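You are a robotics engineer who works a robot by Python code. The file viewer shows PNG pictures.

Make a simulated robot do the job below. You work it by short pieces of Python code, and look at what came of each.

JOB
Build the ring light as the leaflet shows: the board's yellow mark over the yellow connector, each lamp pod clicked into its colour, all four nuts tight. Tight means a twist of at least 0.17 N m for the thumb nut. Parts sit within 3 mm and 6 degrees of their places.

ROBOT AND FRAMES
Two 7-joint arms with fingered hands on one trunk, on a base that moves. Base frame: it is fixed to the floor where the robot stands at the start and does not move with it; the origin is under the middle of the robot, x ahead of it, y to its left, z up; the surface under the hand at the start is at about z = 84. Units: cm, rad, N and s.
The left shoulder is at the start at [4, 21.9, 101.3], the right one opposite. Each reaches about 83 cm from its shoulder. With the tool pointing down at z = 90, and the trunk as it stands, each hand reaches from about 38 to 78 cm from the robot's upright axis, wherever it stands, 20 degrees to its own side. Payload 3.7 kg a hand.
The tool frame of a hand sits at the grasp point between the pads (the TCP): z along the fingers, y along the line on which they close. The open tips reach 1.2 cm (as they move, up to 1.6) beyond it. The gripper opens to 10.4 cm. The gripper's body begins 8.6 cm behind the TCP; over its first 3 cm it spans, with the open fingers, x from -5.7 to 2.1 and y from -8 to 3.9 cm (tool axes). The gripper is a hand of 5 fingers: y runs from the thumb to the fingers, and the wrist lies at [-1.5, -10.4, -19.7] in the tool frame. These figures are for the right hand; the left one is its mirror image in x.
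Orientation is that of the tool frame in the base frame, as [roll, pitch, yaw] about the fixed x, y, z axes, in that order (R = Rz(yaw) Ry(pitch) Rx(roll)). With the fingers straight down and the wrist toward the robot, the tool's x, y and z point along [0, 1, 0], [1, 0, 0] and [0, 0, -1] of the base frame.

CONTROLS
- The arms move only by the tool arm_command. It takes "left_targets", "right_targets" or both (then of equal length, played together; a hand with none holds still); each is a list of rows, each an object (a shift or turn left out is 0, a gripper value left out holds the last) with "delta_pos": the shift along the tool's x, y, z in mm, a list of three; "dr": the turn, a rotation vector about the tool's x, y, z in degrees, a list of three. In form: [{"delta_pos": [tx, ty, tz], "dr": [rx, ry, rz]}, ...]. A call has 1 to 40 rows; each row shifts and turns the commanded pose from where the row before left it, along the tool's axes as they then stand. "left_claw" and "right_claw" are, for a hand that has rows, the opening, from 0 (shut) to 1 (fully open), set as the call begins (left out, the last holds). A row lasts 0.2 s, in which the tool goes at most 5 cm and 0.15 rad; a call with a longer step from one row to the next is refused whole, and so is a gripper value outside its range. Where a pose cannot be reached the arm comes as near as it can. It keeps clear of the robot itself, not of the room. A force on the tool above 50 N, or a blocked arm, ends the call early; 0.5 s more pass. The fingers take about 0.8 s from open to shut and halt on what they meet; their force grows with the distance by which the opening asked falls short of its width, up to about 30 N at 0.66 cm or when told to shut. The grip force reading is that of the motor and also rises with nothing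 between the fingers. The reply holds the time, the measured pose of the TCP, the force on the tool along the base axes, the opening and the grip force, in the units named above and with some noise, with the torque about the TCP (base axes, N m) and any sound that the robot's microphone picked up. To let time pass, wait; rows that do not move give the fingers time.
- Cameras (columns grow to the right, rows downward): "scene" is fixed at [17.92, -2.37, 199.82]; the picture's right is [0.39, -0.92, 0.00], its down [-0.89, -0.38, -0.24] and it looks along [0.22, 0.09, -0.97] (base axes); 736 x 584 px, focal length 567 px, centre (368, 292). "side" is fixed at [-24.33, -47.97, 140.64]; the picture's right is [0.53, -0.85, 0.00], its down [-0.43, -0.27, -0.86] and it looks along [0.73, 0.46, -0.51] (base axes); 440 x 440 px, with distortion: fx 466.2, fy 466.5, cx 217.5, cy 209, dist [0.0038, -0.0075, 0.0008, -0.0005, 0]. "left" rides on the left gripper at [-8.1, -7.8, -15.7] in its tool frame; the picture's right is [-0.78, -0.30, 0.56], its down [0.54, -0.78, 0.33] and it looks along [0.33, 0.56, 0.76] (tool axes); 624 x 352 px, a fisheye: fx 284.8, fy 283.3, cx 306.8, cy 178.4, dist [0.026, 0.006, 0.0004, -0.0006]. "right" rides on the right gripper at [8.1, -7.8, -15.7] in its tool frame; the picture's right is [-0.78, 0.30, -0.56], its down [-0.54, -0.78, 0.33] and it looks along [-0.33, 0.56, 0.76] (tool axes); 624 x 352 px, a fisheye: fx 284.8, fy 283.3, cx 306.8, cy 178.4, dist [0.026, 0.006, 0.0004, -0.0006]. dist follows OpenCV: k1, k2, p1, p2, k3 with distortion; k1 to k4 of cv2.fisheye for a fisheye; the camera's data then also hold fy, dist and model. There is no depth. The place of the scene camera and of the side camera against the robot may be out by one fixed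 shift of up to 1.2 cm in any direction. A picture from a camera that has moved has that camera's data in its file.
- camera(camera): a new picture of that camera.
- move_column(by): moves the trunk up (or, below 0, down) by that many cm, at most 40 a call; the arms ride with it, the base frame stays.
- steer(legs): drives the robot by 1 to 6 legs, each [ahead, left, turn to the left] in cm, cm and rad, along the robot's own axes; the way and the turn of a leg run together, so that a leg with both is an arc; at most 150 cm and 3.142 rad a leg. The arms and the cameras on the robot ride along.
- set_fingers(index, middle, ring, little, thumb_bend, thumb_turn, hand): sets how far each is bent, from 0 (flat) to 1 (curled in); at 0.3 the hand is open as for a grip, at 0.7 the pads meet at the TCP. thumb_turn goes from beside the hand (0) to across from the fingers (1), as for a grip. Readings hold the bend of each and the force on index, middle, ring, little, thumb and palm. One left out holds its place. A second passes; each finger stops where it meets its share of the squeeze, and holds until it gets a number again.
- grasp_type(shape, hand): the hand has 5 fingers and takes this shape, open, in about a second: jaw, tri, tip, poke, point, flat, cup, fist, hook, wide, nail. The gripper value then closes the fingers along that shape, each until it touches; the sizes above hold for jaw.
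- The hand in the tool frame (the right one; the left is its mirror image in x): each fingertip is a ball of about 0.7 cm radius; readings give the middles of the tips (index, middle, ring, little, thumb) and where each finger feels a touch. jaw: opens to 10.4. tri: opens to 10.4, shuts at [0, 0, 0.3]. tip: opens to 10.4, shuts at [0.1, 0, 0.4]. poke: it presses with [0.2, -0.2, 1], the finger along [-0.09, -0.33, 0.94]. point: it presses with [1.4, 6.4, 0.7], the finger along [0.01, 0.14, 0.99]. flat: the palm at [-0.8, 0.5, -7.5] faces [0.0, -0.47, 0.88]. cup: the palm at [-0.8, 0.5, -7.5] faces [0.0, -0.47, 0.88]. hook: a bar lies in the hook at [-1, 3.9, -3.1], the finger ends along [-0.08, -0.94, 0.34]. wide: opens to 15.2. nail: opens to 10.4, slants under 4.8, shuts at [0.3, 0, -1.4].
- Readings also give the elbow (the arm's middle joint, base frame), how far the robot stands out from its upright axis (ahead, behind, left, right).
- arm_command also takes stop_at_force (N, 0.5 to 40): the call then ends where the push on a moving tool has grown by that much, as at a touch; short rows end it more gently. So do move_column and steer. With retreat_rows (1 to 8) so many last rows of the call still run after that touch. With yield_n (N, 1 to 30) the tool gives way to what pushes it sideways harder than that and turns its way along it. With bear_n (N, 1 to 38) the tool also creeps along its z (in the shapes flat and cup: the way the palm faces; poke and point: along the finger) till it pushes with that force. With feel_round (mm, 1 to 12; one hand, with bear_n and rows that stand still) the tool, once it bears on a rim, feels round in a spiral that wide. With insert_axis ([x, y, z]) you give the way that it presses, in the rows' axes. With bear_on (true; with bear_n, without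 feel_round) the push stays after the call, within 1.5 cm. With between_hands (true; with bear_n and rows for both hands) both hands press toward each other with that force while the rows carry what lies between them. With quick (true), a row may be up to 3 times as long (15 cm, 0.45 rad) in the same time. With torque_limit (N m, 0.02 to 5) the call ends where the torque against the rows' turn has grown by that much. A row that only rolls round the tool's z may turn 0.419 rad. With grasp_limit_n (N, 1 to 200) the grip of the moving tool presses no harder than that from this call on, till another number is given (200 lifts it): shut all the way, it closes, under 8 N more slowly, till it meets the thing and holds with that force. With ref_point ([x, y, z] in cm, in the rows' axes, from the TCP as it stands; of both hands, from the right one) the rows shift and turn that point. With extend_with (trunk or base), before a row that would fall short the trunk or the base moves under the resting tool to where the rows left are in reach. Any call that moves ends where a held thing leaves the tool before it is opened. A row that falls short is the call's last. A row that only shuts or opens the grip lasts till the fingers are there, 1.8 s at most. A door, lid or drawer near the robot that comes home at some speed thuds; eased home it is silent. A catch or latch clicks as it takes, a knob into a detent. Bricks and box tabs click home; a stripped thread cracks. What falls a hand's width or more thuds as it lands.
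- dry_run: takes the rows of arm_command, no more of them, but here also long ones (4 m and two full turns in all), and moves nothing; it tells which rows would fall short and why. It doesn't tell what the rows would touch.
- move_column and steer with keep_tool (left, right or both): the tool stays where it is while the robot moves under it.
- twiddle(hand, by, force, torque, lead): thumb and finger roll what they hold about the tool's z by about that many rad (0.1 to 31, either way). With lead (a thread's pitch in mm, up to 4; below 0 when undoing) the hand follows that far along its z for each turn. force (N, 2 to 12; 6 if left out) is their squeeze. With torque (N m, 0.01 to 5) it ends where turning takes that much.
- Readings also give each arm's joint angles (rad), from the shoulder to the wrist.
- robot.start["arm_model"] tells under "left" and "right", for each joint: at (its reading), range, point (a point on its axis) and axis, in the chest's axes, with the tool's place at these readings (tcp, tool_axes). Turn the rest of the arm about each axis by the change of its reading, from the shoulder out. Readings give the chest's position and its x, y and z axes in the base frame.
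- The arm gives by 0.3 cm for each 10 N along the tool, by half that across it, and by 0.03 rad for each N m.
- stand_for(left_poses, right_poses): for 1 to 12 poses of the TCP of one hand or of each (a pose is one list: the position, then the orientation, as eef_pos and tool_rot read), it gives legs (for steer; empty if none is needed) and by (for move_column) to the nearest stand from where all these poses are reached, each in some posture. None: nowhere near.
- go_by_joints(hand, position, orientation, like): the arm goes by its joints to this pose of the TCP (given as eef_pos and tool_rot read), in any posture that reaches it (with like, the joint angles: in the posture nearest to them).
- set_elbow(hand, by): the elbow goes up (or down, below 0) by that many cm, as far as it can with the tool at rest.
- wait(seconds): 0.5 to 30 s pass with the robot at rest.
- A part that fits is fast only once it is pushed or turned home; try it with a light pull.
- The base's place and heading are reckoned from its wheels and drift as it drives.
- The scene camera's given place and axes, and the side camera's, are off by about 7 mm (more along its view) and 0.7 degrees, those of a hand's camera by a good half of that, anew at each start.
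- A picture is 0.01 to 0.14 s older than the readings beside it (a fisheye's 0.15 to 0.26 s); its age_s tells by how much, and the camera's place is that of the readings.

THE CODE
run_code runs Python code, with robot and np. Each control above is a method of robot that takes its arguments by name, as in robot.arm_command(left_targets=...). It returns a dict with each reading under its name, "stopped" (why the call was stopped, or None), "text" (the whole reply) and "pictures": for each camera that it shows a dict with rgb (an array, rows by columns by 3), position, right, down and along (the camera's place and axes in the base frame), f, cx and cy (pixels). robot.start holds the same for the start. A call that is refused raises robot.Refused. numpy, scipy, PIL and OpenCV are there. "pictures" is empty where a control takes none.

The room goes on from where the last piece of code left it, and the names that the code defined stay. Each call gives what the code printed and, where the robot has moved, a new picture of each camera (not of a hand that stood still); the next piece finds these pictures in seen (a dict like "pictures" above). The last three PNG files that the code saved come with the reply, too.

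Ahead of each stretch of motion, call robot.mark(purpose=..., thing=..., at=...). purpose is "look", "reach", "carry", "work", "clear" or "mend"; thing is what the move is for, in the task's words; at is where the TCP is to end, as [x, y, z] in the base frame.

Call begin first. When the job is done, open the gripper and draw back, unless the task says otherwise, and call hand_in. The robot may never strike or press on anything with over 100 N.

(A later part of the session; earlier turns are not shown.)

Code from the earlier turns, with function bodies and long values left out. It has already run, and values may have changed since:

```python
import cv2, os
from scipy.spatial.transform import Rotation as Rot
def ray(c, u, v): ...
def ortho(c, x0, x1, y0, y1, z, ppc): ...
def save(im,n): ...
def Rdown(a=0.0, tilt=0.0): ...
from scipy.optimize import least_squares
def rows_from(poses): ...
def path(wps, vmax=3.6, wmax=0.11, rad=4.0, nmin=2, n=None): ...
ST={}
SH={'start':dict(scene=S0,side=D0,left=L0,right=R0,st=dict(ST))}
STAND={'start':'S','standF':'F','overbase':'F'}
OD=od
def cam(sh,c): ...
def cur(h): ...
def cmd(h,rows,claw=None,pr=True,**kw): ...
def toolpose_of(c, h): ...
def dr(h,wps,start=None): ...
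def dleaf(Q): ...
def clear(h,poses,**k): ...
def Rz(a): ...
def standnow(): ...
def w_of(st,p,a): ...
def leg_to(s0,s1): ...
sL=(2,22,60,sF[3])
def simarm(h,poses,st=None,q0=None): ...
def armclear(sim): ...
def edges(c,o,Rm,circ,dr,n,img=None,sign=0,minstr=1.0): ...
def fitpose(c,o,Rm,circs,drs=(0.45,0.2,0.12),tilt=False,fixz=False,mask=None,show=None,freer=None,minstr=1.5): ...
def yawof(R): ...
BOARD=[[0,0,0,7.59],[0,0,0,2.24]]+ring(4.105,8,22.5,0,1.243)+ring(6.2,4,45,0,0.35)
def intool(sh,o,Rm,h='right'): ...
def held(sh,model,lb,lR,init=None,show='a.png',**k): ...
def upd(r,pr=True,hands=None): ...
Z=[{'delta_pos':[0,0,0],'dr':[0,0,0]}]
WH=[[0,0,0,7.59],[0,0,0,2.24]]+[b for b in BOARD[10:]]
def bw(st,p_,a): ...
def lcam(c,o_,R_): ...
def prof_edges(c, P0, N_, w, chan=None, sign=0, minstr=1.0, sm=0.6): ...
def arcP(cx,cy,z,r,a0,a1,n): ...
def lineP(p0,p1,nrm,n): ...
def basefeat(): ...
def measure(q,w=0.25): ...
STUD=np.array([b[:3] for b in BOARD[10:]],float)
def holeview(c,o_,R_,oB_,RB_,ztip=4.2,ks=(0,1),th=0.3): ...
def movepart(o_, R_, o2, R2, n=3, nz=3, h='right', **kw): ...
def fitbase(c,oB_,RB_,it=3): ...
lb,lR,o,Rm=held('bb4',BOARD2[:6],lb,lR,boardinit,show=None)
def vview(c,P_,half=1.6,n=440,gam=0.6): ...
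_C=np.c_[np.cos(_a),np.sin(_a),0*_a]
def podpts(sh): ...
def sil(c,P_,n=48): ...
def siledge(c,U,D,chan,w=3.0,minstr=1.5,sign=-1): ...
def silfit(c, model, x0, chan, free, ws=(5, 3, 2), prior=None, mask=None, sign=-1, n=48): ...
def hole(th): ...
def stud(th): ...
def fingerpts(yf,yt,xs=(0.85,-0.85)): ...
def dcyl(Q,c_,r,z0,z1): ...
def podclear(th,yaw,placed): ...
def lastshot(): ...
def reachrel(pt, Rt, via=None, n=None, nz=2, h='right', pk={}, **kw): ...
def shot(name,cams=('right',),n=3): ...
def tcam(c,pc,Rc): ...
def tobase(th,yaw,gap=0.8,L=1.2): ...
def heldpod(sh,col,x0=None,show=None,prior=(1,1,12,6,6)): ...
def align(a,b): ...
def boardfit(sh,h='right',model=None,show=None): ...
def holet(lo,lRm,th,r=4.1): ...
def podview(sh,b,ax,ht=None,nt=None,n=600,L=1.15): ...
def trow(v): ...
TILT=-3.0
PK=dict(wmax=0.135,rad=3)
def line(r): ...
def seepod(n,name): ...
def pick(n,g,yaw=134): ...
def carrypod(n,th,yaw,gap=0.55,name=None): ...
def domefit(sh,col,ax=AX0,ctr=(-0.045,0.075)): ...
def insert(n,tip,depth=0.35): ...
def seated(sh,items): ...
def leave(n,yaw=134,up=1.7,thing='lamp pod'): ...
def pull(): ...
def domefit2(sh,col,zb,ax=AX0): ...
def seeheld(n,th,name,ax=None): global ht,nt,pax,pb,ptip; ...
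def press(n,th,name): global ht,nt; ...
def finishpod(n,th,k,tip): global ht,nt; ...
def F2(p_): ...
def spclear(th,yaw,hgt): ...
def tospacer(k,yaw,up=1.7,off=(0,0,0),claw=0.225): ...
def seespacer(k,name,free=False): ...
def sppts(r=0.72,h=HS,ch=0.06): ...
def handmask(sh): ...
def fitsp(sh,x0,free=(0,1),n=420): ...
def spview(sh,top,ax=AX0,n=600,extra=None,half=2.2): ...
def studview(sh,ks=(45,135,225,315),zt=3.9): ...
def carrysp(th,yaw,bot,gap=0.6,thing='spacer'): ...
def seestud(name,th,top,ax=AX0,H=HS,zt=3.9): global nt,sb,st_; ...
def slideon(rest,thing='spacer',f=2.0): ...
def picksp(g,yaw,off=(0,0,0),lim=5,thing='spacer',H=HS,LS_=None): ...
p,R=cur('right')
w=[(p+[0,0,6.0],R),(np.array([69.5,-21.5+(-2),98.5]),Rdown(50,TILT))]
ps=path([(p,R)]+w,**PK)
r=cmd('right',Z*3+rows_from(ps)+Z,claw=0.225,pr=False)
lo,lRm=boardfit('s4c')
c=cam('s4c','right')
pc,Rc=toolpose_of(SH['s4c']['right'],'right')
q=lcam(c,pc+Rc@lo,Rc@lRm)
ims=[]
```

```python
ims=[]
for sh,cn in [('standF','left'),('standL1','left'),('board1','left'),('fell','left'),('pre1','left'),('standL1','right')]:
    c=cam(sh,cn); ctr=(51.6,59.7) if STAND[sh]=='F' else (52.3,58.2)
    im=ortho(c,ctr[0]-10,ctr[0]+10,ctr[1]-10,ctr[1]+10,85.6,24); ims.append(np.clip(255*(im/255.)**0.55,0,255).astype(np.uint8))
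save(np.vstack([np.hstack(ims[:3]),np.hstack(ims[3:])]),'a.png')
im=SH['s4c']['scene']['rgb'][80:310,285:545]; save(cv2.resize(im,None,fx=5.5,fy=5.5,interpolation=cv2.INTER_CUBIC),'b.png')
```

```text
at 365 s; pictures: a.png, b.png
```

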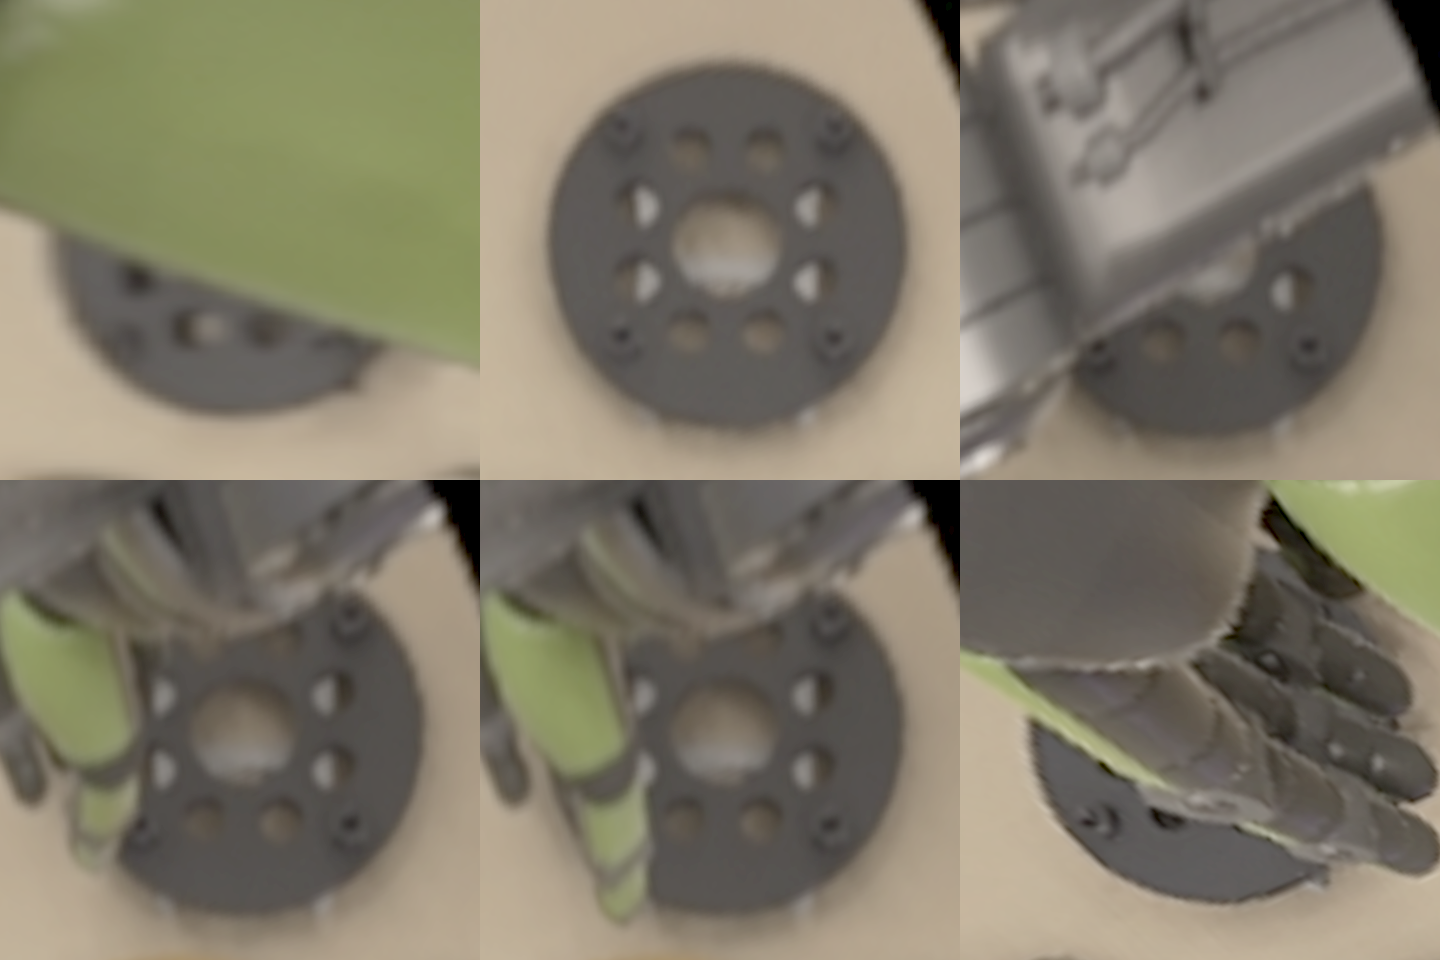

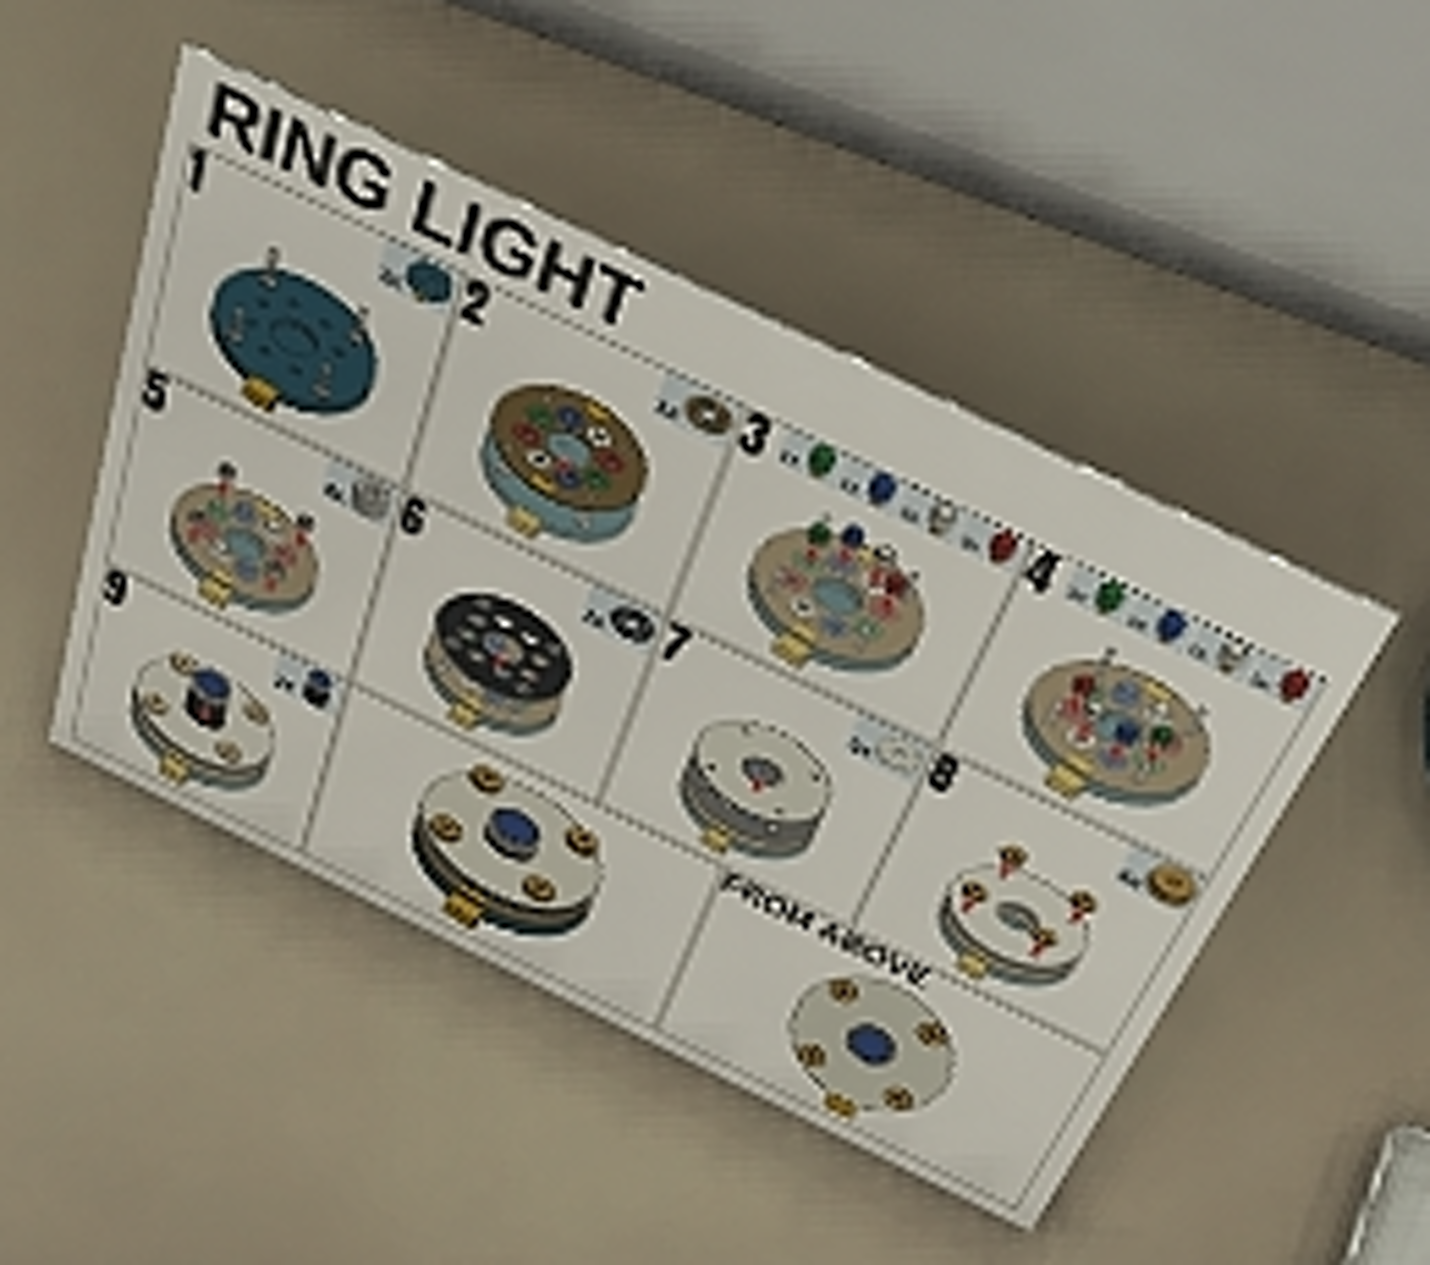

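```python
for k in ['board22','board23','board24','board25','board26','board27','board28','bb1','bb2','bb3','bb4','bb5']:
    st=SH[k]['st']; T=np.array(st['right_fingertips'])[[0,1,4]]
    print(k,st['right_eef_pos'],st['right_bend'],st['right_finger forces'],T.tolist(),st.get('right_touch'))
st=SH['bb1']['st']; T=np.array(st['right_fingertips'])[[0,1,4]]
L=(T-lb)@lR; print(L, np.linalg.norm(L[:,:2],axis=1), np.degrees(np.arctan2(L[:,1],L[:,0])))
Tt=np.array([t for t in st['right_touch'] if t is not None]); L=(Tt-lb)@lR; print(L, np.linalg.norm(L[:,:2],axis=1), np.degrees(np.arctan2(L[:,1],L[:,0])))
```

```text
board22 [38.26, 64.38, 85.84] [0.51, 0.51, 0.97, 0.98, 0.51, 1.0] [0.7, 0.8, 0.0, 0.0, 1.7, 0.1] [[0.89, 3.05, 0.44], [-0.87, 3.1, 0.35], [-0.01, -3.38, 0.26]] [[0.94, 2.49, 0.42], [-0.74, 2.6, 0.38], None, None, [0.01, -2.72, 0.28]]
board23 [32.41, 59.29, 87.82] [0.61, 0.61, 0.95, 0.96, 0.33, 1.0] [0.0, 0.0, 0.1, 0.0, 0.0, 0.0] [[0.82, 1.73, 0.39], [-0.9, 1.92, 0.34], [-0.78, -5.99, 0.05]] None
board24 [31.94, 59.15, 85.57] [0.61, 0.61, 0.95, 0.96, 0.33, 1.0] [0.0, 0.1, 0.1, 0.1, 0.0, 0.0] [[0.82, 1.73, 0.39], [-0.9, 1.92, 0.34], [-0.78, -5.99, 0.05]] None
board25 [31.96, 59.18, 85.53] [0.67, 0.66, 0.95, 0.96, 0.43, 1.0] [3.6, 0.8, 0.0, 0.0, 4.4, 0.1] [[0.59, 1.27, 0.15], [-1.05, 1.27, 0.27], [-0.24, -4.15, 0.43]] [[0.72, 1.75, -0.97], [-1.65, 2.48, -1.05], None, None, [-0.07, -3.61, -0.21]]
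board26 [32.01, 59.07, 86.15] [0.67, 0.66, 0.95, 0.96, 0.43, 1.0] [3.5, 0.9, 0.2, 0.1, 4.4, 0.0] [[0.59, 1.27, 0.15], [-1.05, 1.27, 0.27], [-0.14, -4.09, 0.41]] [[0.79, 1.7, -0.95], [-1.58, 2.49, -1.07], None, None, [-0.15, -3.68, -0.18]]
board27 [32.02, 59.06, 86.13] [0.67, 0.66, 0.95, 0.96, 0.43, 1.0] [3.5, 0.9, 0.1, 0.0, 4.4, 0.0] [[0.59, 1.27, 0.15], [-1.05, 1.27, 0.27], [-0.14, -4.09, 0.41]] [[0.84, 1.69, -1.02], [-1.7, 2.48, -1.06], None, None, [-0.14, -3.53, -0.19]]
board28 [41.76, 34.75, 100.9] [0.67, 0.66, 0.95, 0.96, 0.43, 1.0] [3.5, 1.2, 0.0, 0.0, 4.3, 0.0] [[0.59, 1.27, 0.15], [-1.05, 1.27, 0.27], [-0.14, -4.09, 0.41]] [[0.95, 1.82, -1.09], [-1.6, 2.59, -1.12], None, None, [-0.1, -3.51, -0.18]]
bb1 [68.78, -30.16, 93.96] [0.67, 0.66, 0.95, 0.96, 0.43, 1.0] [3.3, 1.1, 0.0, 0.0, 4.0, 0.0] [[0.59, 1.27, 0.15], [-1.05, 1.27, 0.27], [-0.14, -4.09, 0.41]] [[0.84, 1.77, -1.19], [-1.61, 2.56, -1.17], None, None, [-0.11, -3.6, -0.16]]
bb2 [71.93, -29.16, 89.63] [0.68, 0.66, 0.95, 0.96, 0.43, 1.0] [3.2, 1.0, 0.1, 0.0, 3.9, 0.1] [[0.59, 1.27, 0.15], [-1.05, 1.27, 0.27], [-0.14, -4.09, 0.41]] [[0.89, 1.8, -1.22], [-1.61, 2.6, -1.2], None, None, [-0.09, -3.55, -0.19]]
bb3 [71.93, -29.33, 89.47] [0.68, 0.66, 0.95, 0.96, 0.43, 1.0] [3.3, 1.1, 0.0, 0.0, 3.8, 0.1] [[0.59, 1.27, 0.15], [-1.05, 1.27, 0.27], [-0.14, -4.09, 0.41]] [[0.92, 1.76, -1.17], [-1.56, 2.62, -1.21], None, None, [-0.1, -3.39, -0.24]]
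bb4 [72.0, -29.35, 88.56] [0.68, 0.66, 0.95, 0.96, 0.43, 1.0] [3.3, 1.0, 0.0, 0.1, 3.8, 0.1] [[0.59, 1.27, 0.15], [-1.05, 1.27, 0.27], [-0.14, -4.09, 0.41]] [[0.92, 1.78, -1.27], [-1.61, 2.65, -1.21], None, None, [-0.19, -3.57, -0.23]]
bb5 [72.19, -29.25, 87.5] [0.5, 0.5, 0.95, 0.96, 0.34, 1.0] [0.1, 0.0, 0.0, 0.1, 0.0, 0.1] [[0.53, 3.31, 0.37], [-1.18, 3.2, 0.27], [-0.43, -5.32, 0.33]] None
[[-3.004 -0.083 -1.519]
 [-2.78  -1.712 -1.49 ]
 [-8.141 -1.528 -0.591]] [3.005 3.265 8.283] [-178.409 -148.37  -169.366]
[[-2.298  0.385 -0.34 ]
 [-1.166 -1.927 -0.306]
 [-7.56  -1.368 -0.141]] [2.33  2.252 7.683] [ 170.489 -121.185 -169.74 ]
at 365 s; pictures: none, as the robot has not moved
```

```python
print(PK)
pc_,Rc_=w_of(standnow(),[31,-27,101],35); p,R=cur('right')
ps=path([(p,R),(np.array([60,-26,101.]),Rdown(50)),(pc_,Rc_)],**PK); sim=simarm('right',ps); print(len(ps),clear('right',ps,gap=4),armclear(sim),sim[-1][0],sim[-1][1:3])
qc=sim[-1][0]
for st in [(2,22,60,9.6),(2,28,50,9.6),(2,30,45,9.6),(2,34,45,9.6),(2,28,60,9.6)]:
    for yw in (16.6,):
        p0,R0=w_of(st,[31,-27,101],35); ctr=np.array([52.3,58.2,85.6]); Rt=Rdown(yw); pt=ctr-Rt@np.array([0,3.2,-0.3])
        ps=path([(p0,R0),(np.r_[0.5*(p0[:2]+pt[:2])+[-3,0],100],Rdown(0.5*(yw+35+st[2]))),(pt+[0,0,5],Rt),(pt,Rt)],**PK)
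        sim=simarm('right',ps,st=st,q0=qc); print(st,yw,len(ps),clear('right',ps,gap=6),armclear(sim),'err',max(s[1] for s in sim),'mg',min(s[2] for s in sim),sim[-1][0],sim[-1][3][3])
```

```text
{'wmax': 0.135, 'rad': 3}
11 (7.0, 3, 5) (14.1, 0, array([ 37., -47., 117.])) [ 2.438  1.656 -1.956  2.434  1.757 -1.298  0.236] (np.float64(1.5079858069195986e-14), np.float64(0.07940907921730211))
(2, 22, 60, 9.6) 16.6 15 (17.5, 0, 2) (6.2, 0, array([ 50.,  -1., 110.])) err 4.385883404396815e-14 mg 0.07768305421759836 [ 1.866  0.615 -2.171  1.749  1.101 -1.327  2.007] [ 50.483  28.632 117.566]
(2, 28, 50, 9.6) 16.6 14 (15.7, 0, 1) (10.2, 0, array([ 46.,  -3., 110.])) err 4.911268147757647e-14 mg 0.06790907644173183 [ 1.872  0.527 -2.16   1.818  1.079 -1.299  2.006] [ 49.85   28.671 118.16 ]
(2, 30, 45, 9.6) 16.6 14 (14.2, 0, 1) (12.6, 0, array([ 43.,  -5., 110.])) err 4.4491998295508376e-14 mg 0.0639164790162492 [ 1.87   0.461 -2.151  1.811  1.079 -1.274  1.987] [ 49.004  28.445 118.37 ]
(2, 34, 45, 9.6) 16.6 13 (16.5, 0, 1) (12.7, 12, array([ 50.,  29., 118.])) err 4.405305410695493e-14 mg 0.05086032611475133 [ 1.89   0.577 -2.166  1.957  1.022 -1.303  2.019] [ 50.107  28.912 118.397]
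(2, 28, 60, 9.6) 16.6 15 (19.4, 0, 2) (6.6, 0, array([ 50.,   5., 110.])) err 4.7124782495233784e-14 mg 0.06065931420622528 [ 1.903  0.784 -2.195  1.979  1.019 -1.383  2.064] [ 52.535  29.594 117.447]
at 365 s; pictures: none, as the robot has not moved
```

```python
pc_,Rc_=w_of(standnow(),[31,-27,101],35); p,R=cur('right')
w=[(np.array([60,-26,101.]),Rdown(50)),(pc_,Rc_)]; ps=path([(p,R)]+w,**PK); print(dr('right',w))
robot.mark(purpose='reach',thing='black disc',at=[49.2,57.3,88.0])
r=cmd('right',rows_from(ps),grasp_limit_n=200,pr=False); line(r)
lg=leg_to(standnow(),sL); print(lg)
r=upd(robot.steer(legs=[lg]),False); print(r['stopped'],standnow(),r.get('sounds'))
CURST='L2'; OD['L2']=np.zeros(3)
shot('standL2',cams=('right','left','scene'),n=4)
ims=[]
for cn in ('left','right','scene'):
    c=cam('standL2',cn); im=ortho(c,24,62,38,70,85.6,15); ims.append(np.clip(255*(im/255.)**0.6,0,255).astype(np.uint8))
save(np.hstack(ims),'a.png')
```

```text
every row is in reach
t 368.3 [44.24, -21.01, 100.92] gap 2.27 ff [0.1, 0.0, 0.1, 0.1, 0.0, 0.0] F [0.9, 0.5, 0.9] stop None []
[11.250369823981297, 23.62261318403568, 0.7881975511965977]
None (1.9, 21.2, np.float64(60.56163894532801), 10.060000000000002) None
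at 371 s; pictures: scene, right, left, side, a.png
```

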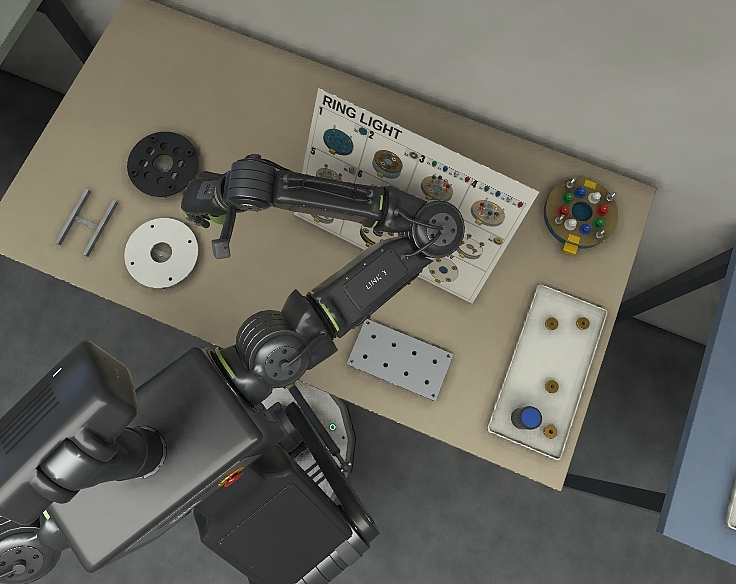

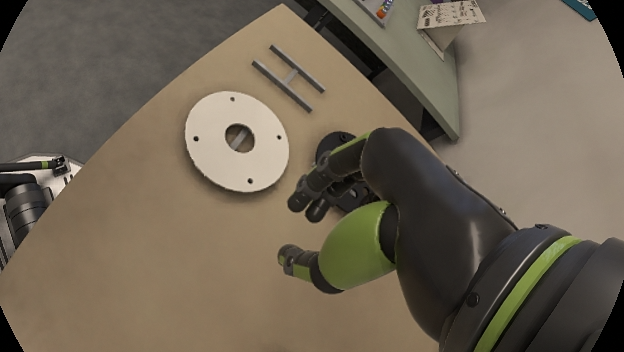

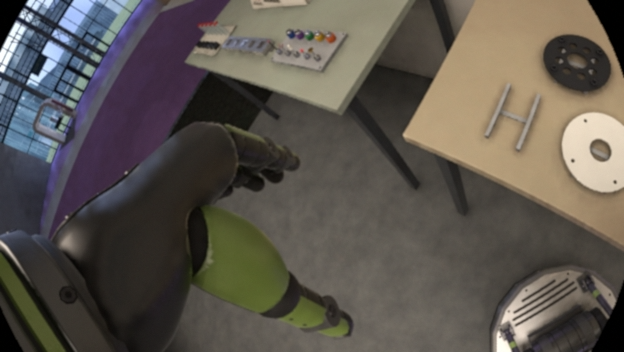

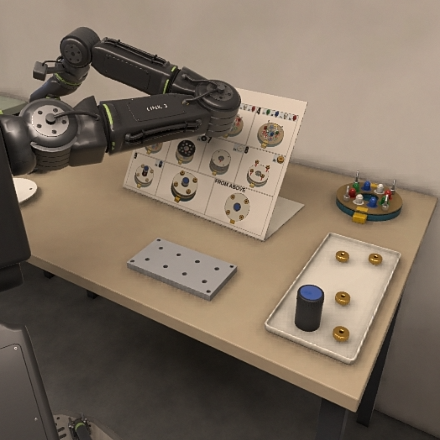

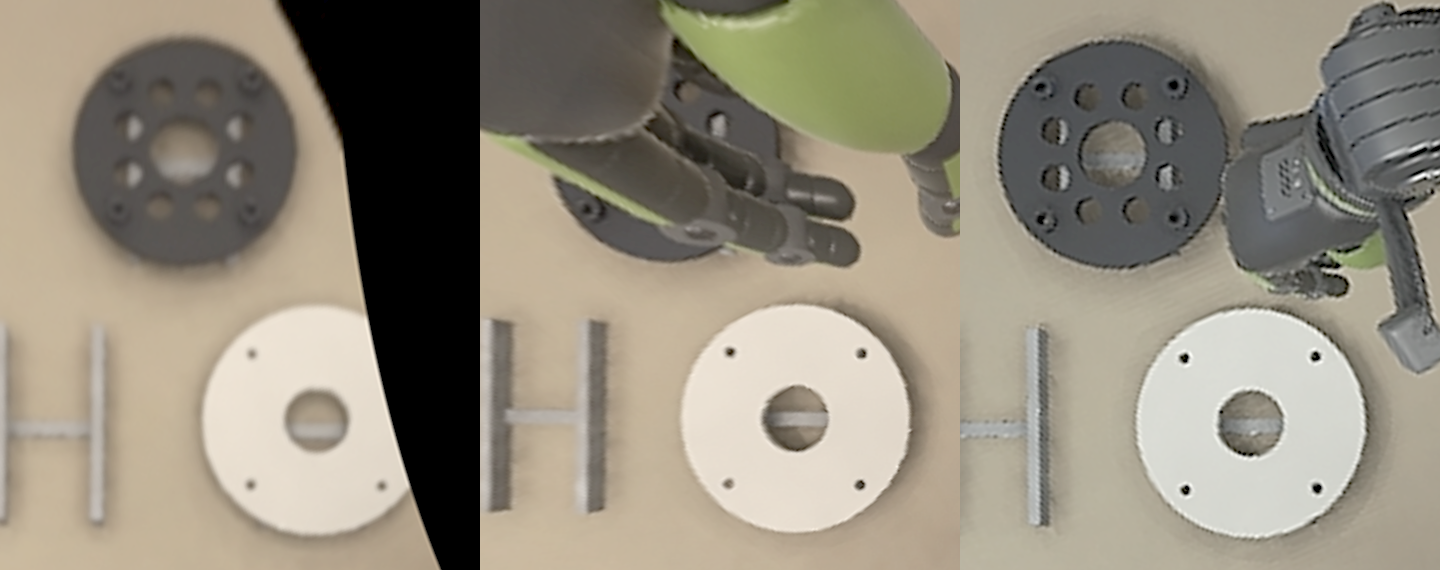

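```python
PODH=[[4.105*np.cos(np.radians(22.5+45*k)),4.105*np.sin(np.radians(22.5+45*k)),0,0.9] for k in range(8)]
BK=[[0,0,0,7.59],[0,0,0,2.24]]+PODH
oW,RW,i_=fitpose(cam('standL2','right'),[34.1,48.9,85.6],Rz(0.5),WH,show='a.png'); print('white right',oW,yawof(RW),i_['med'],i_['inl'],i_['n'])
oW2,RW2,i_=fitpose(cam('standL2','left'),[34.0,48.9,85.6],Rz(0.5),WH,fixz=True); print('white left',oW2,yawof(RW2),i_['med'],i_['inl'],i_['n'])
oK,RK,i_=fitpose(cam('standL2','left'),[51.9,57.7,85.6],Rz(0.5),BK,fixz=True,show='b.png'); print('black left',oK,yawof(RK),i_['med'],i_['inl'],i_['n'])
o1,R1,i_=fitpose(cam('standL2','scene'),[33.8,50.5,85.6],Rz(0.5),WH,fixz=True); print('white scene',o1,yawof(R1),i_['med'],i_['inl'],i_['n'])
o2,R2,i_=fitpose(cam('standL2','scene'),[51.7,59.8,85.6],Rz(0.5),BK,fixz=True,freer=[-1,-1]+[0]*8); print('black scene',o2,yawof(R2),i_['med'],i_['inl'],i_['n'],i_['circs'][2][3])
print(o2-o1+oW, ST['right_elbow'], cur('right')[0])
```

```text
white right [34.1   48.993 85.585] -0.6365725783513657 0.012 206 208
white left [33.969 48.891 85.6  ] -0.33948443131695427 0.009 163 163
black left [52.022 57.694 85.6  ] -0.4553411956096762 0.011 254 278
white scene [33.78  50.619 85.6  ] 0.6875459921596071 0.01 205 208
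black scene [51.74  59.901 85.6  ] 0.7423680187258865 0.014 234 282 0.9028184022927671
[52.061 58.275 85.585] [50.37, -1.67, 110.64] [ 40.81  34.94 100.99]
at 371 s; pictures: a.png, b.png
```

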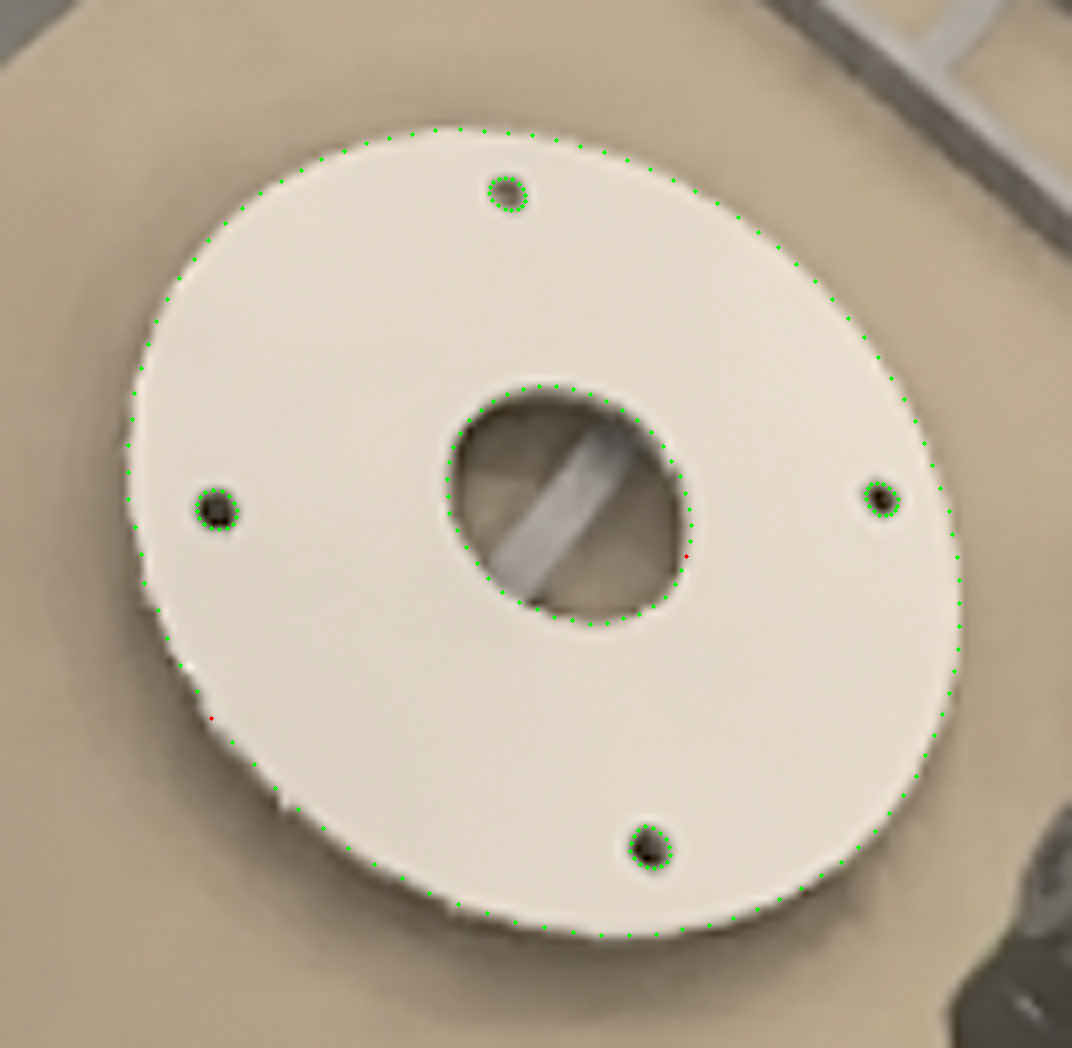

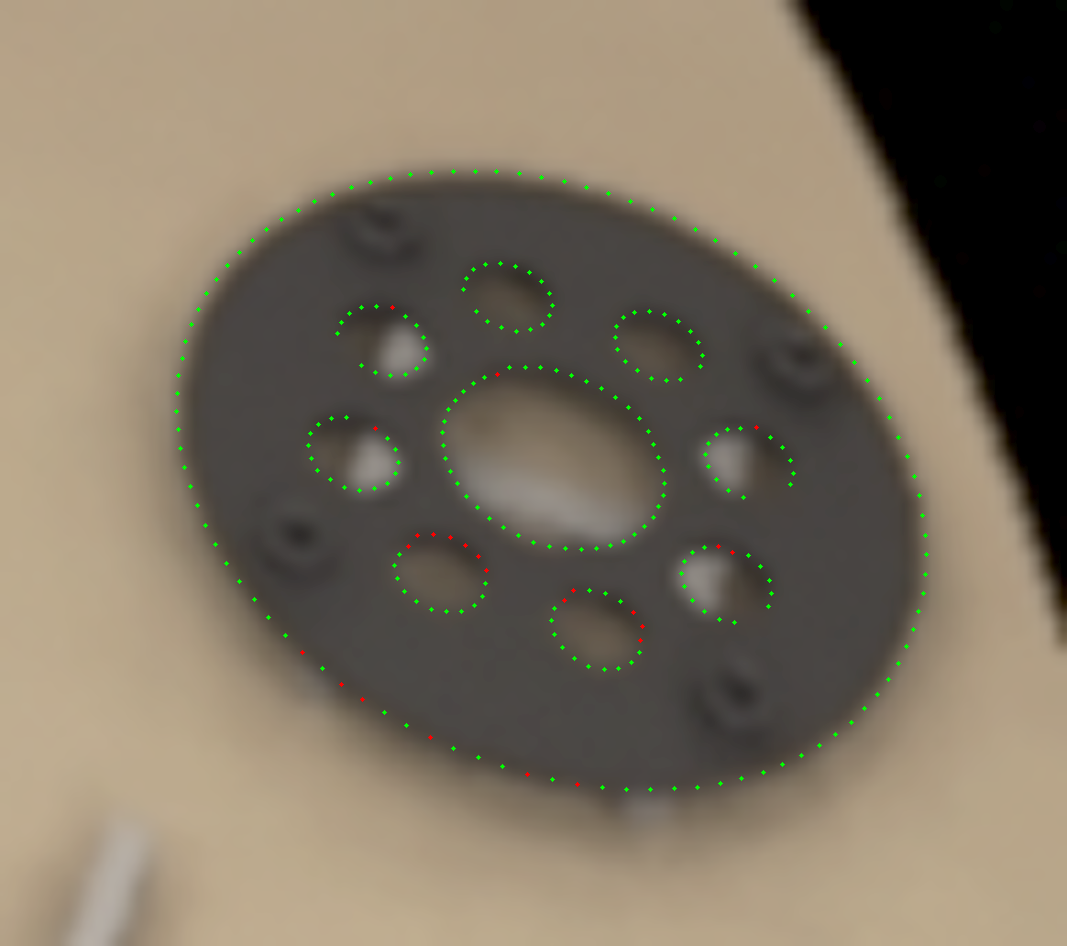

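```python
oK=np.array([52.2,57.85,85.6]); RK=Rz(-0.5); Rt=Rdown(15.5); pt=oK-Rt@np.array([0,2.82,2.2]); p,R=cur('right')
w=[(np.array([43,47,99.5]),Rdown(55)),(pt+[0,0,3.5],Rt),(pt,Rt)]
ps=path([(p,R)]+w,**PK); sim=simarm('right',ps); print(len(ps),clear('right',ps,gap=6),armclear(sim),[round(float(dleaf(np.linspace(s[3][1],s[3][3],6)).min()-6.5),1) for s in sim],dr('right',w))
robot.mark(purpose='reach',thing='black disc',at=[float(v) for v in pt])
r=cmd('right',rows_from(ps)+Z,pr=False); line(r)
r=upd(robot.set_fingers(thumb_bend=0.29,hand='right'),False); print(r['right_fingertips'],r['right_bend'])
shot('bk1',n=4)
l2,R2,oK,RK=held('bk1',BK,*intool('bk1',oK,RK))
```

```text
15 (17.5, 0, 2) (6.5, 1, array([ 50.,  -2., 111.])) [6.5, 6.5, 6.6, 7.0, 7.5, 8.3, 9.3, 10.1, 10.6, 11.1, 11.6, 12.0, 12.3, 11.8, 11.7] every row is in reach
t 375.0 [49.42, 56.87, 87.79] gap 2.27 ff [0.0, 0.1, 0.1, 0.0, 0.0, 0.0] F [0.4, 0.4, 0.2] stop None []
[[0.81, 1.83, 0.4], [-0.78, 1.94, 0.43], [-2.51, -0.65, -5.47], [-3.56, -0.86, -6.23], [-0.61, -6.0, 0.01]] [0.61, 0.61, 0.95, 0.96, 0.34, 1.0]
held: world [52.289 57.573 85.739] yaw -0.82 n [ 0.002 -0.002  1.   ] fit 0.023 183 / 267 | in tool [-0.132  2.915  2.052] [-0.007 -0.001 -1.   ] [-0.278  0.961  0.001]
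at 376 s; pictures: scene, right, side, a.png
```

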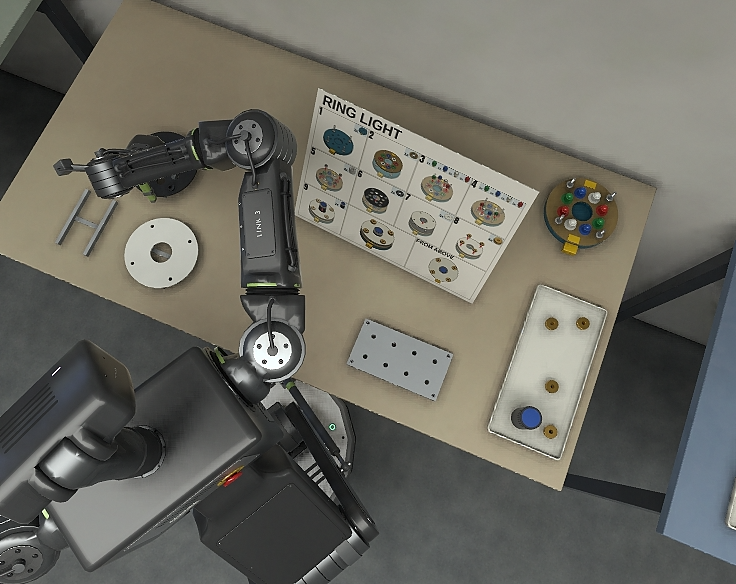

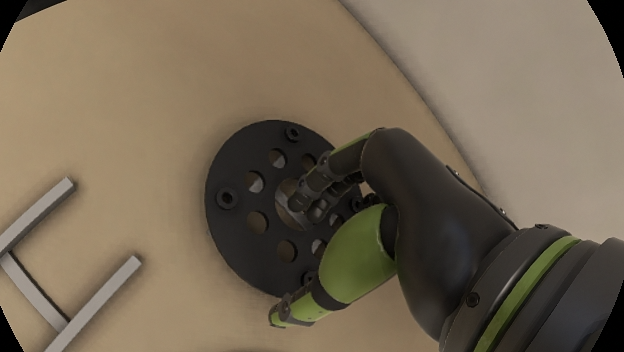

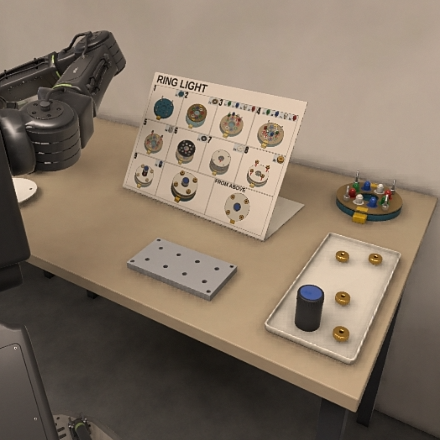

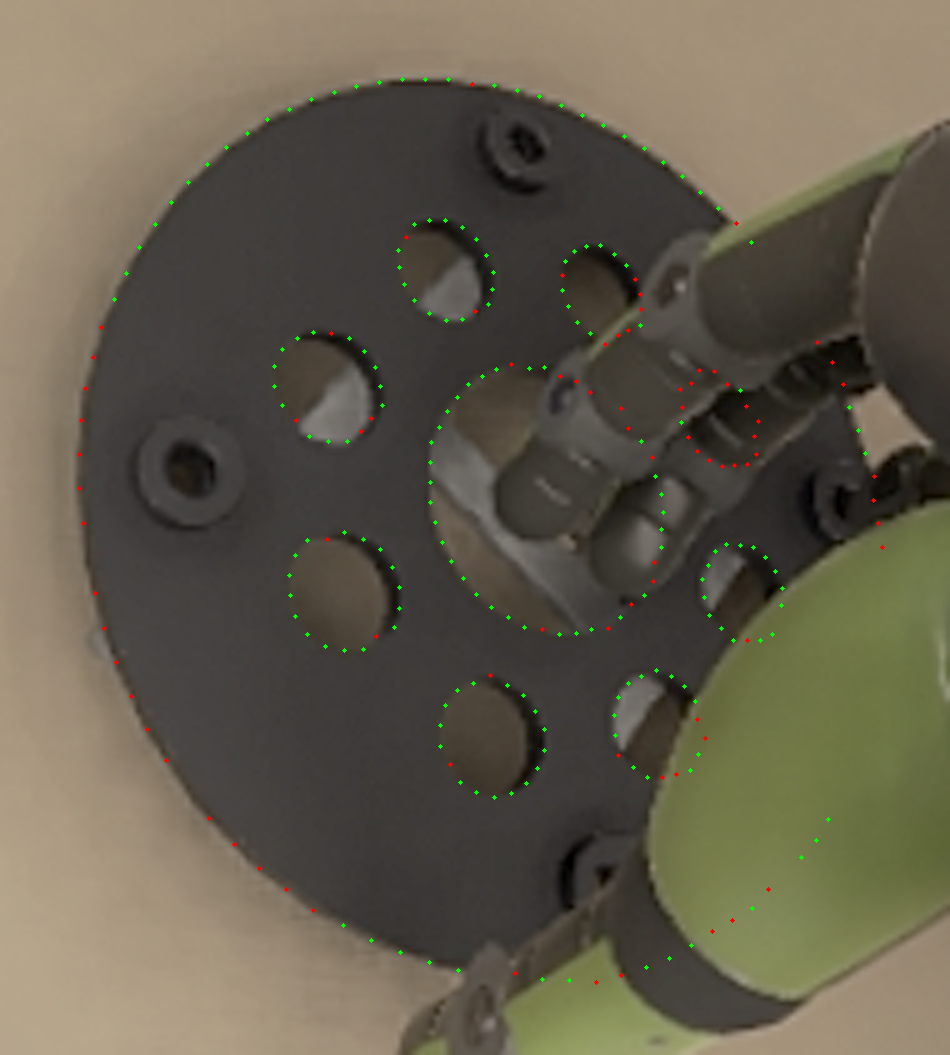

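```python
def handmask(c,grow=2):
    return None
def thickfit(c,o,Rm,circs,th,mask=None,drs=(0.3,0.18,0.12),free=False,show=None,tilt=True,minstr=2.0,grp=None):
    o=np.array(o,float); Rm=Rm.copy(); circs=[list(x) for x in circs]
    for dr_ in drs:
        E=[]
        for j,ci in enumerate(circs):
            cj=list(ci); cj[2]=ci[2]-th/2
            e=edges(c,o,Rm,cj,min(dr_+0.08,ci[3]*0.8),int(np.clip(ci[3]*24,20,140)),minstr=minstr)
            if mask is not None and len(e): e=e[~mask[np.round(e[:,1]).astype(int),np.round(e[:,0]).astype(int)]]
            if len(e): E.append((j,e,ray(c,e[:,0],e[:,1])))
        def unp(x): return o+x[:3],Rm@Rot.from_rotvec(x[3:6]*[tilt,tilt,1]).as_matrix()
        def res(x,det=False):
            oo,RR=unp(x); pc=RR.T@(c['position']-oo); out=[]; t_=th+(x[6] if free else 0)
            for j,e,d in E:
                ci=circs[j]; dl=d@RR; rr=[]
                for z_ in (ci[2],ci[2]-t_):
                    t=(z_-pc[2])/dl[:,2]; rr.append(np.linalg.norm(pc[:2]+dl[:,:2]*t[:,None]-ci[:2],axis=1))
                out.append((np.minimum(*rr) if j==0 else np.maximum(*rr))-ci[3]-((x[7] if j==1 else x[8] if j>1 else 0) if free else 0))
            return out if det else np.r_[np.concatenate(out),x*1e-3]
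        s_=least_squares(res,np.zeros(9),loss='cauchy',f_scale=max(dr_*0.12,0.015)); D=res(s_.x,True); o,Rm=unp(s_.x)
        if free:
            th+=s_.x[6]; circs[1][3]+=s_.x[7]
            for j in range(2,len(circs)): circs[j][3]+=s_.x[8]
    al=np.concatenate(D); info=dict(med=round(float(np.median(np.abs(al))),3),inl=int((np.abs(al)<0.04).sum()),n=len(al),circs=circs,th=th)
    if show:
        pts=np.vstack([e for _,e,_ in E]); x0,y0=np.maximum(pts.min(0).astype(int)-15,0); x1,y1=pts.max(0).astype(int)+15; sc_=max(2,int(1100/max(x1-x0,y1-y0)))
        im=cv2.resize(c['rgb'][y0:y1,x0:x1],None,fx=sc_,fy=sc_,interpolation=cv2.INTER_CUBIC); im=np.clip(255*(im/255.)**0.6,0,255).astype(np.uint8)
        for (j,e,_),dd_ in zip(E,D):
            for p_,r_ in zip(e,dd_): cv2.circle(im,(int((p_[0]-x0+.5)*sc_),int((p_[1]-y0+.5)*sc_)),2,(0,255,0) if abs(r_)<0.04 else (255,0,0),-1)
        save(im,show)
    return o,Rm,info
HM=np.zeros((352,624),np.uint8)
cv2.fillPoly(HM,[np.array([[284,204],[300,176],[326,148],[385,122],[624,122],[624,352],[262,352],[264,308],[300,282],[318,262],[324,236],[300,224]])],1); HM=HM>0
c=cam('bk1','right')
o_,R_,i_=thickfit(c,oK,RK,BK,0.25,mask=HM,free=True,show='a.png'); print(o_,yawof(R_),R_[:,2],i_['med'],i_['inl'],i_['n'],i_['th'],i_['circs'][1][3],i_['circs'][2][3]); print(intool('bk1',o_,R_))
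```

```text
[52.294 57.573 85.69 ] -0.8711240130035415 [ 0.006 -0.003  1.   ] 0.012 193 215 0.3902480119524163 2.2291587285296104 0.8792061249717615
(array([-0.132,  2.92 ,  2.101]), array([[-0.279,  0.96 , -0.009],
       [ 0.96 ,  0.279,  0.003],
       [ 0.005, -0.008, -1.   ]]))
at 376 s; pictures: a.png
```

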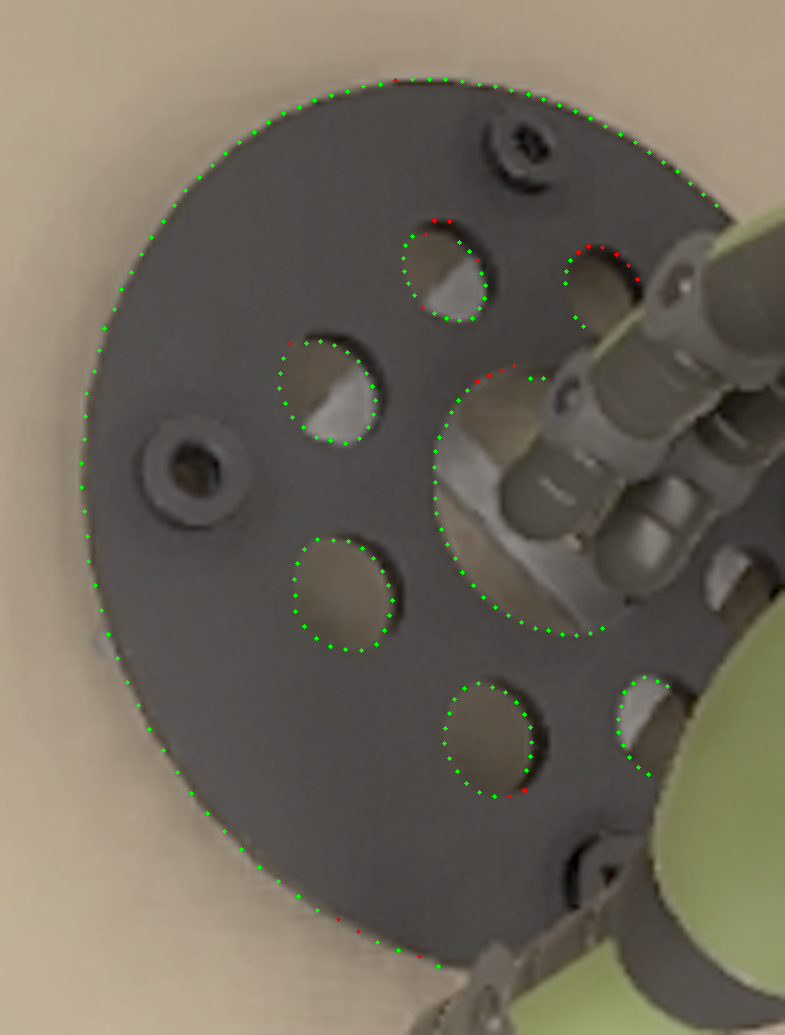

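```python
BK=i_['circs']; oK,RK=o_,R_; l2,R2=intool('bk1',oK,RK)
robot.mark(purpose='reach',thing='black disc',at=[49.25,56.75,85.3])
d1=l2-np.array([-0.03,2.85,0.25]); d2=np.array([-0.03,2.85,0.25])-np.array([-0.05,3.12,-0.38])
rows=[trow(d1*[0.6,0.6,0.3]),trow(d1*[0.4,0.4,0.3]),trow(d1*[0,0,0.25]),trow(d1*[0,0,0.15]),trow(d2*[0.2,0.2,0.5]),trow(d2*[0.8,0.8,0.5])]+Z*2
r=cmd('right',rows,stop_at_force=2,pr=False); line(r); print(r.get('right_touch'))
shot('bk2',n=4); o_,R_,i_=thickfit(cam('bk2','right'),oK,RK,BK,0.39,mask=HM,show='a.png'); print(o_,yawof(R_),R_[:,2],i_['med'],i_['inl'],i_['n']); print(intool('bk2',o_,R_))
```

```text
t 378.2 [49.34, 56.9, 85.37] gap 6.48 ff [0.0, 1.0, 0.0, 0.0, 0.0, 0.1] F [0.15, -0.13, 0.68] stop None []
[None, [-1.12, 2.22, 0.93], None, None, None]
[52.378 57.537 85.648] -0.6719500169415209 [ 0.012 -0.011  1.   ] 0.011 154 177
(array([-0.146,  2.985, -0.386]), array([[-0.277,  0.961, -0.015],
       [ 0.961,  0.277,  0.007],
       [ 0.011, -0.013, -1.   ]]))
at 378 s; pictures: scene, right, side, a.png
```

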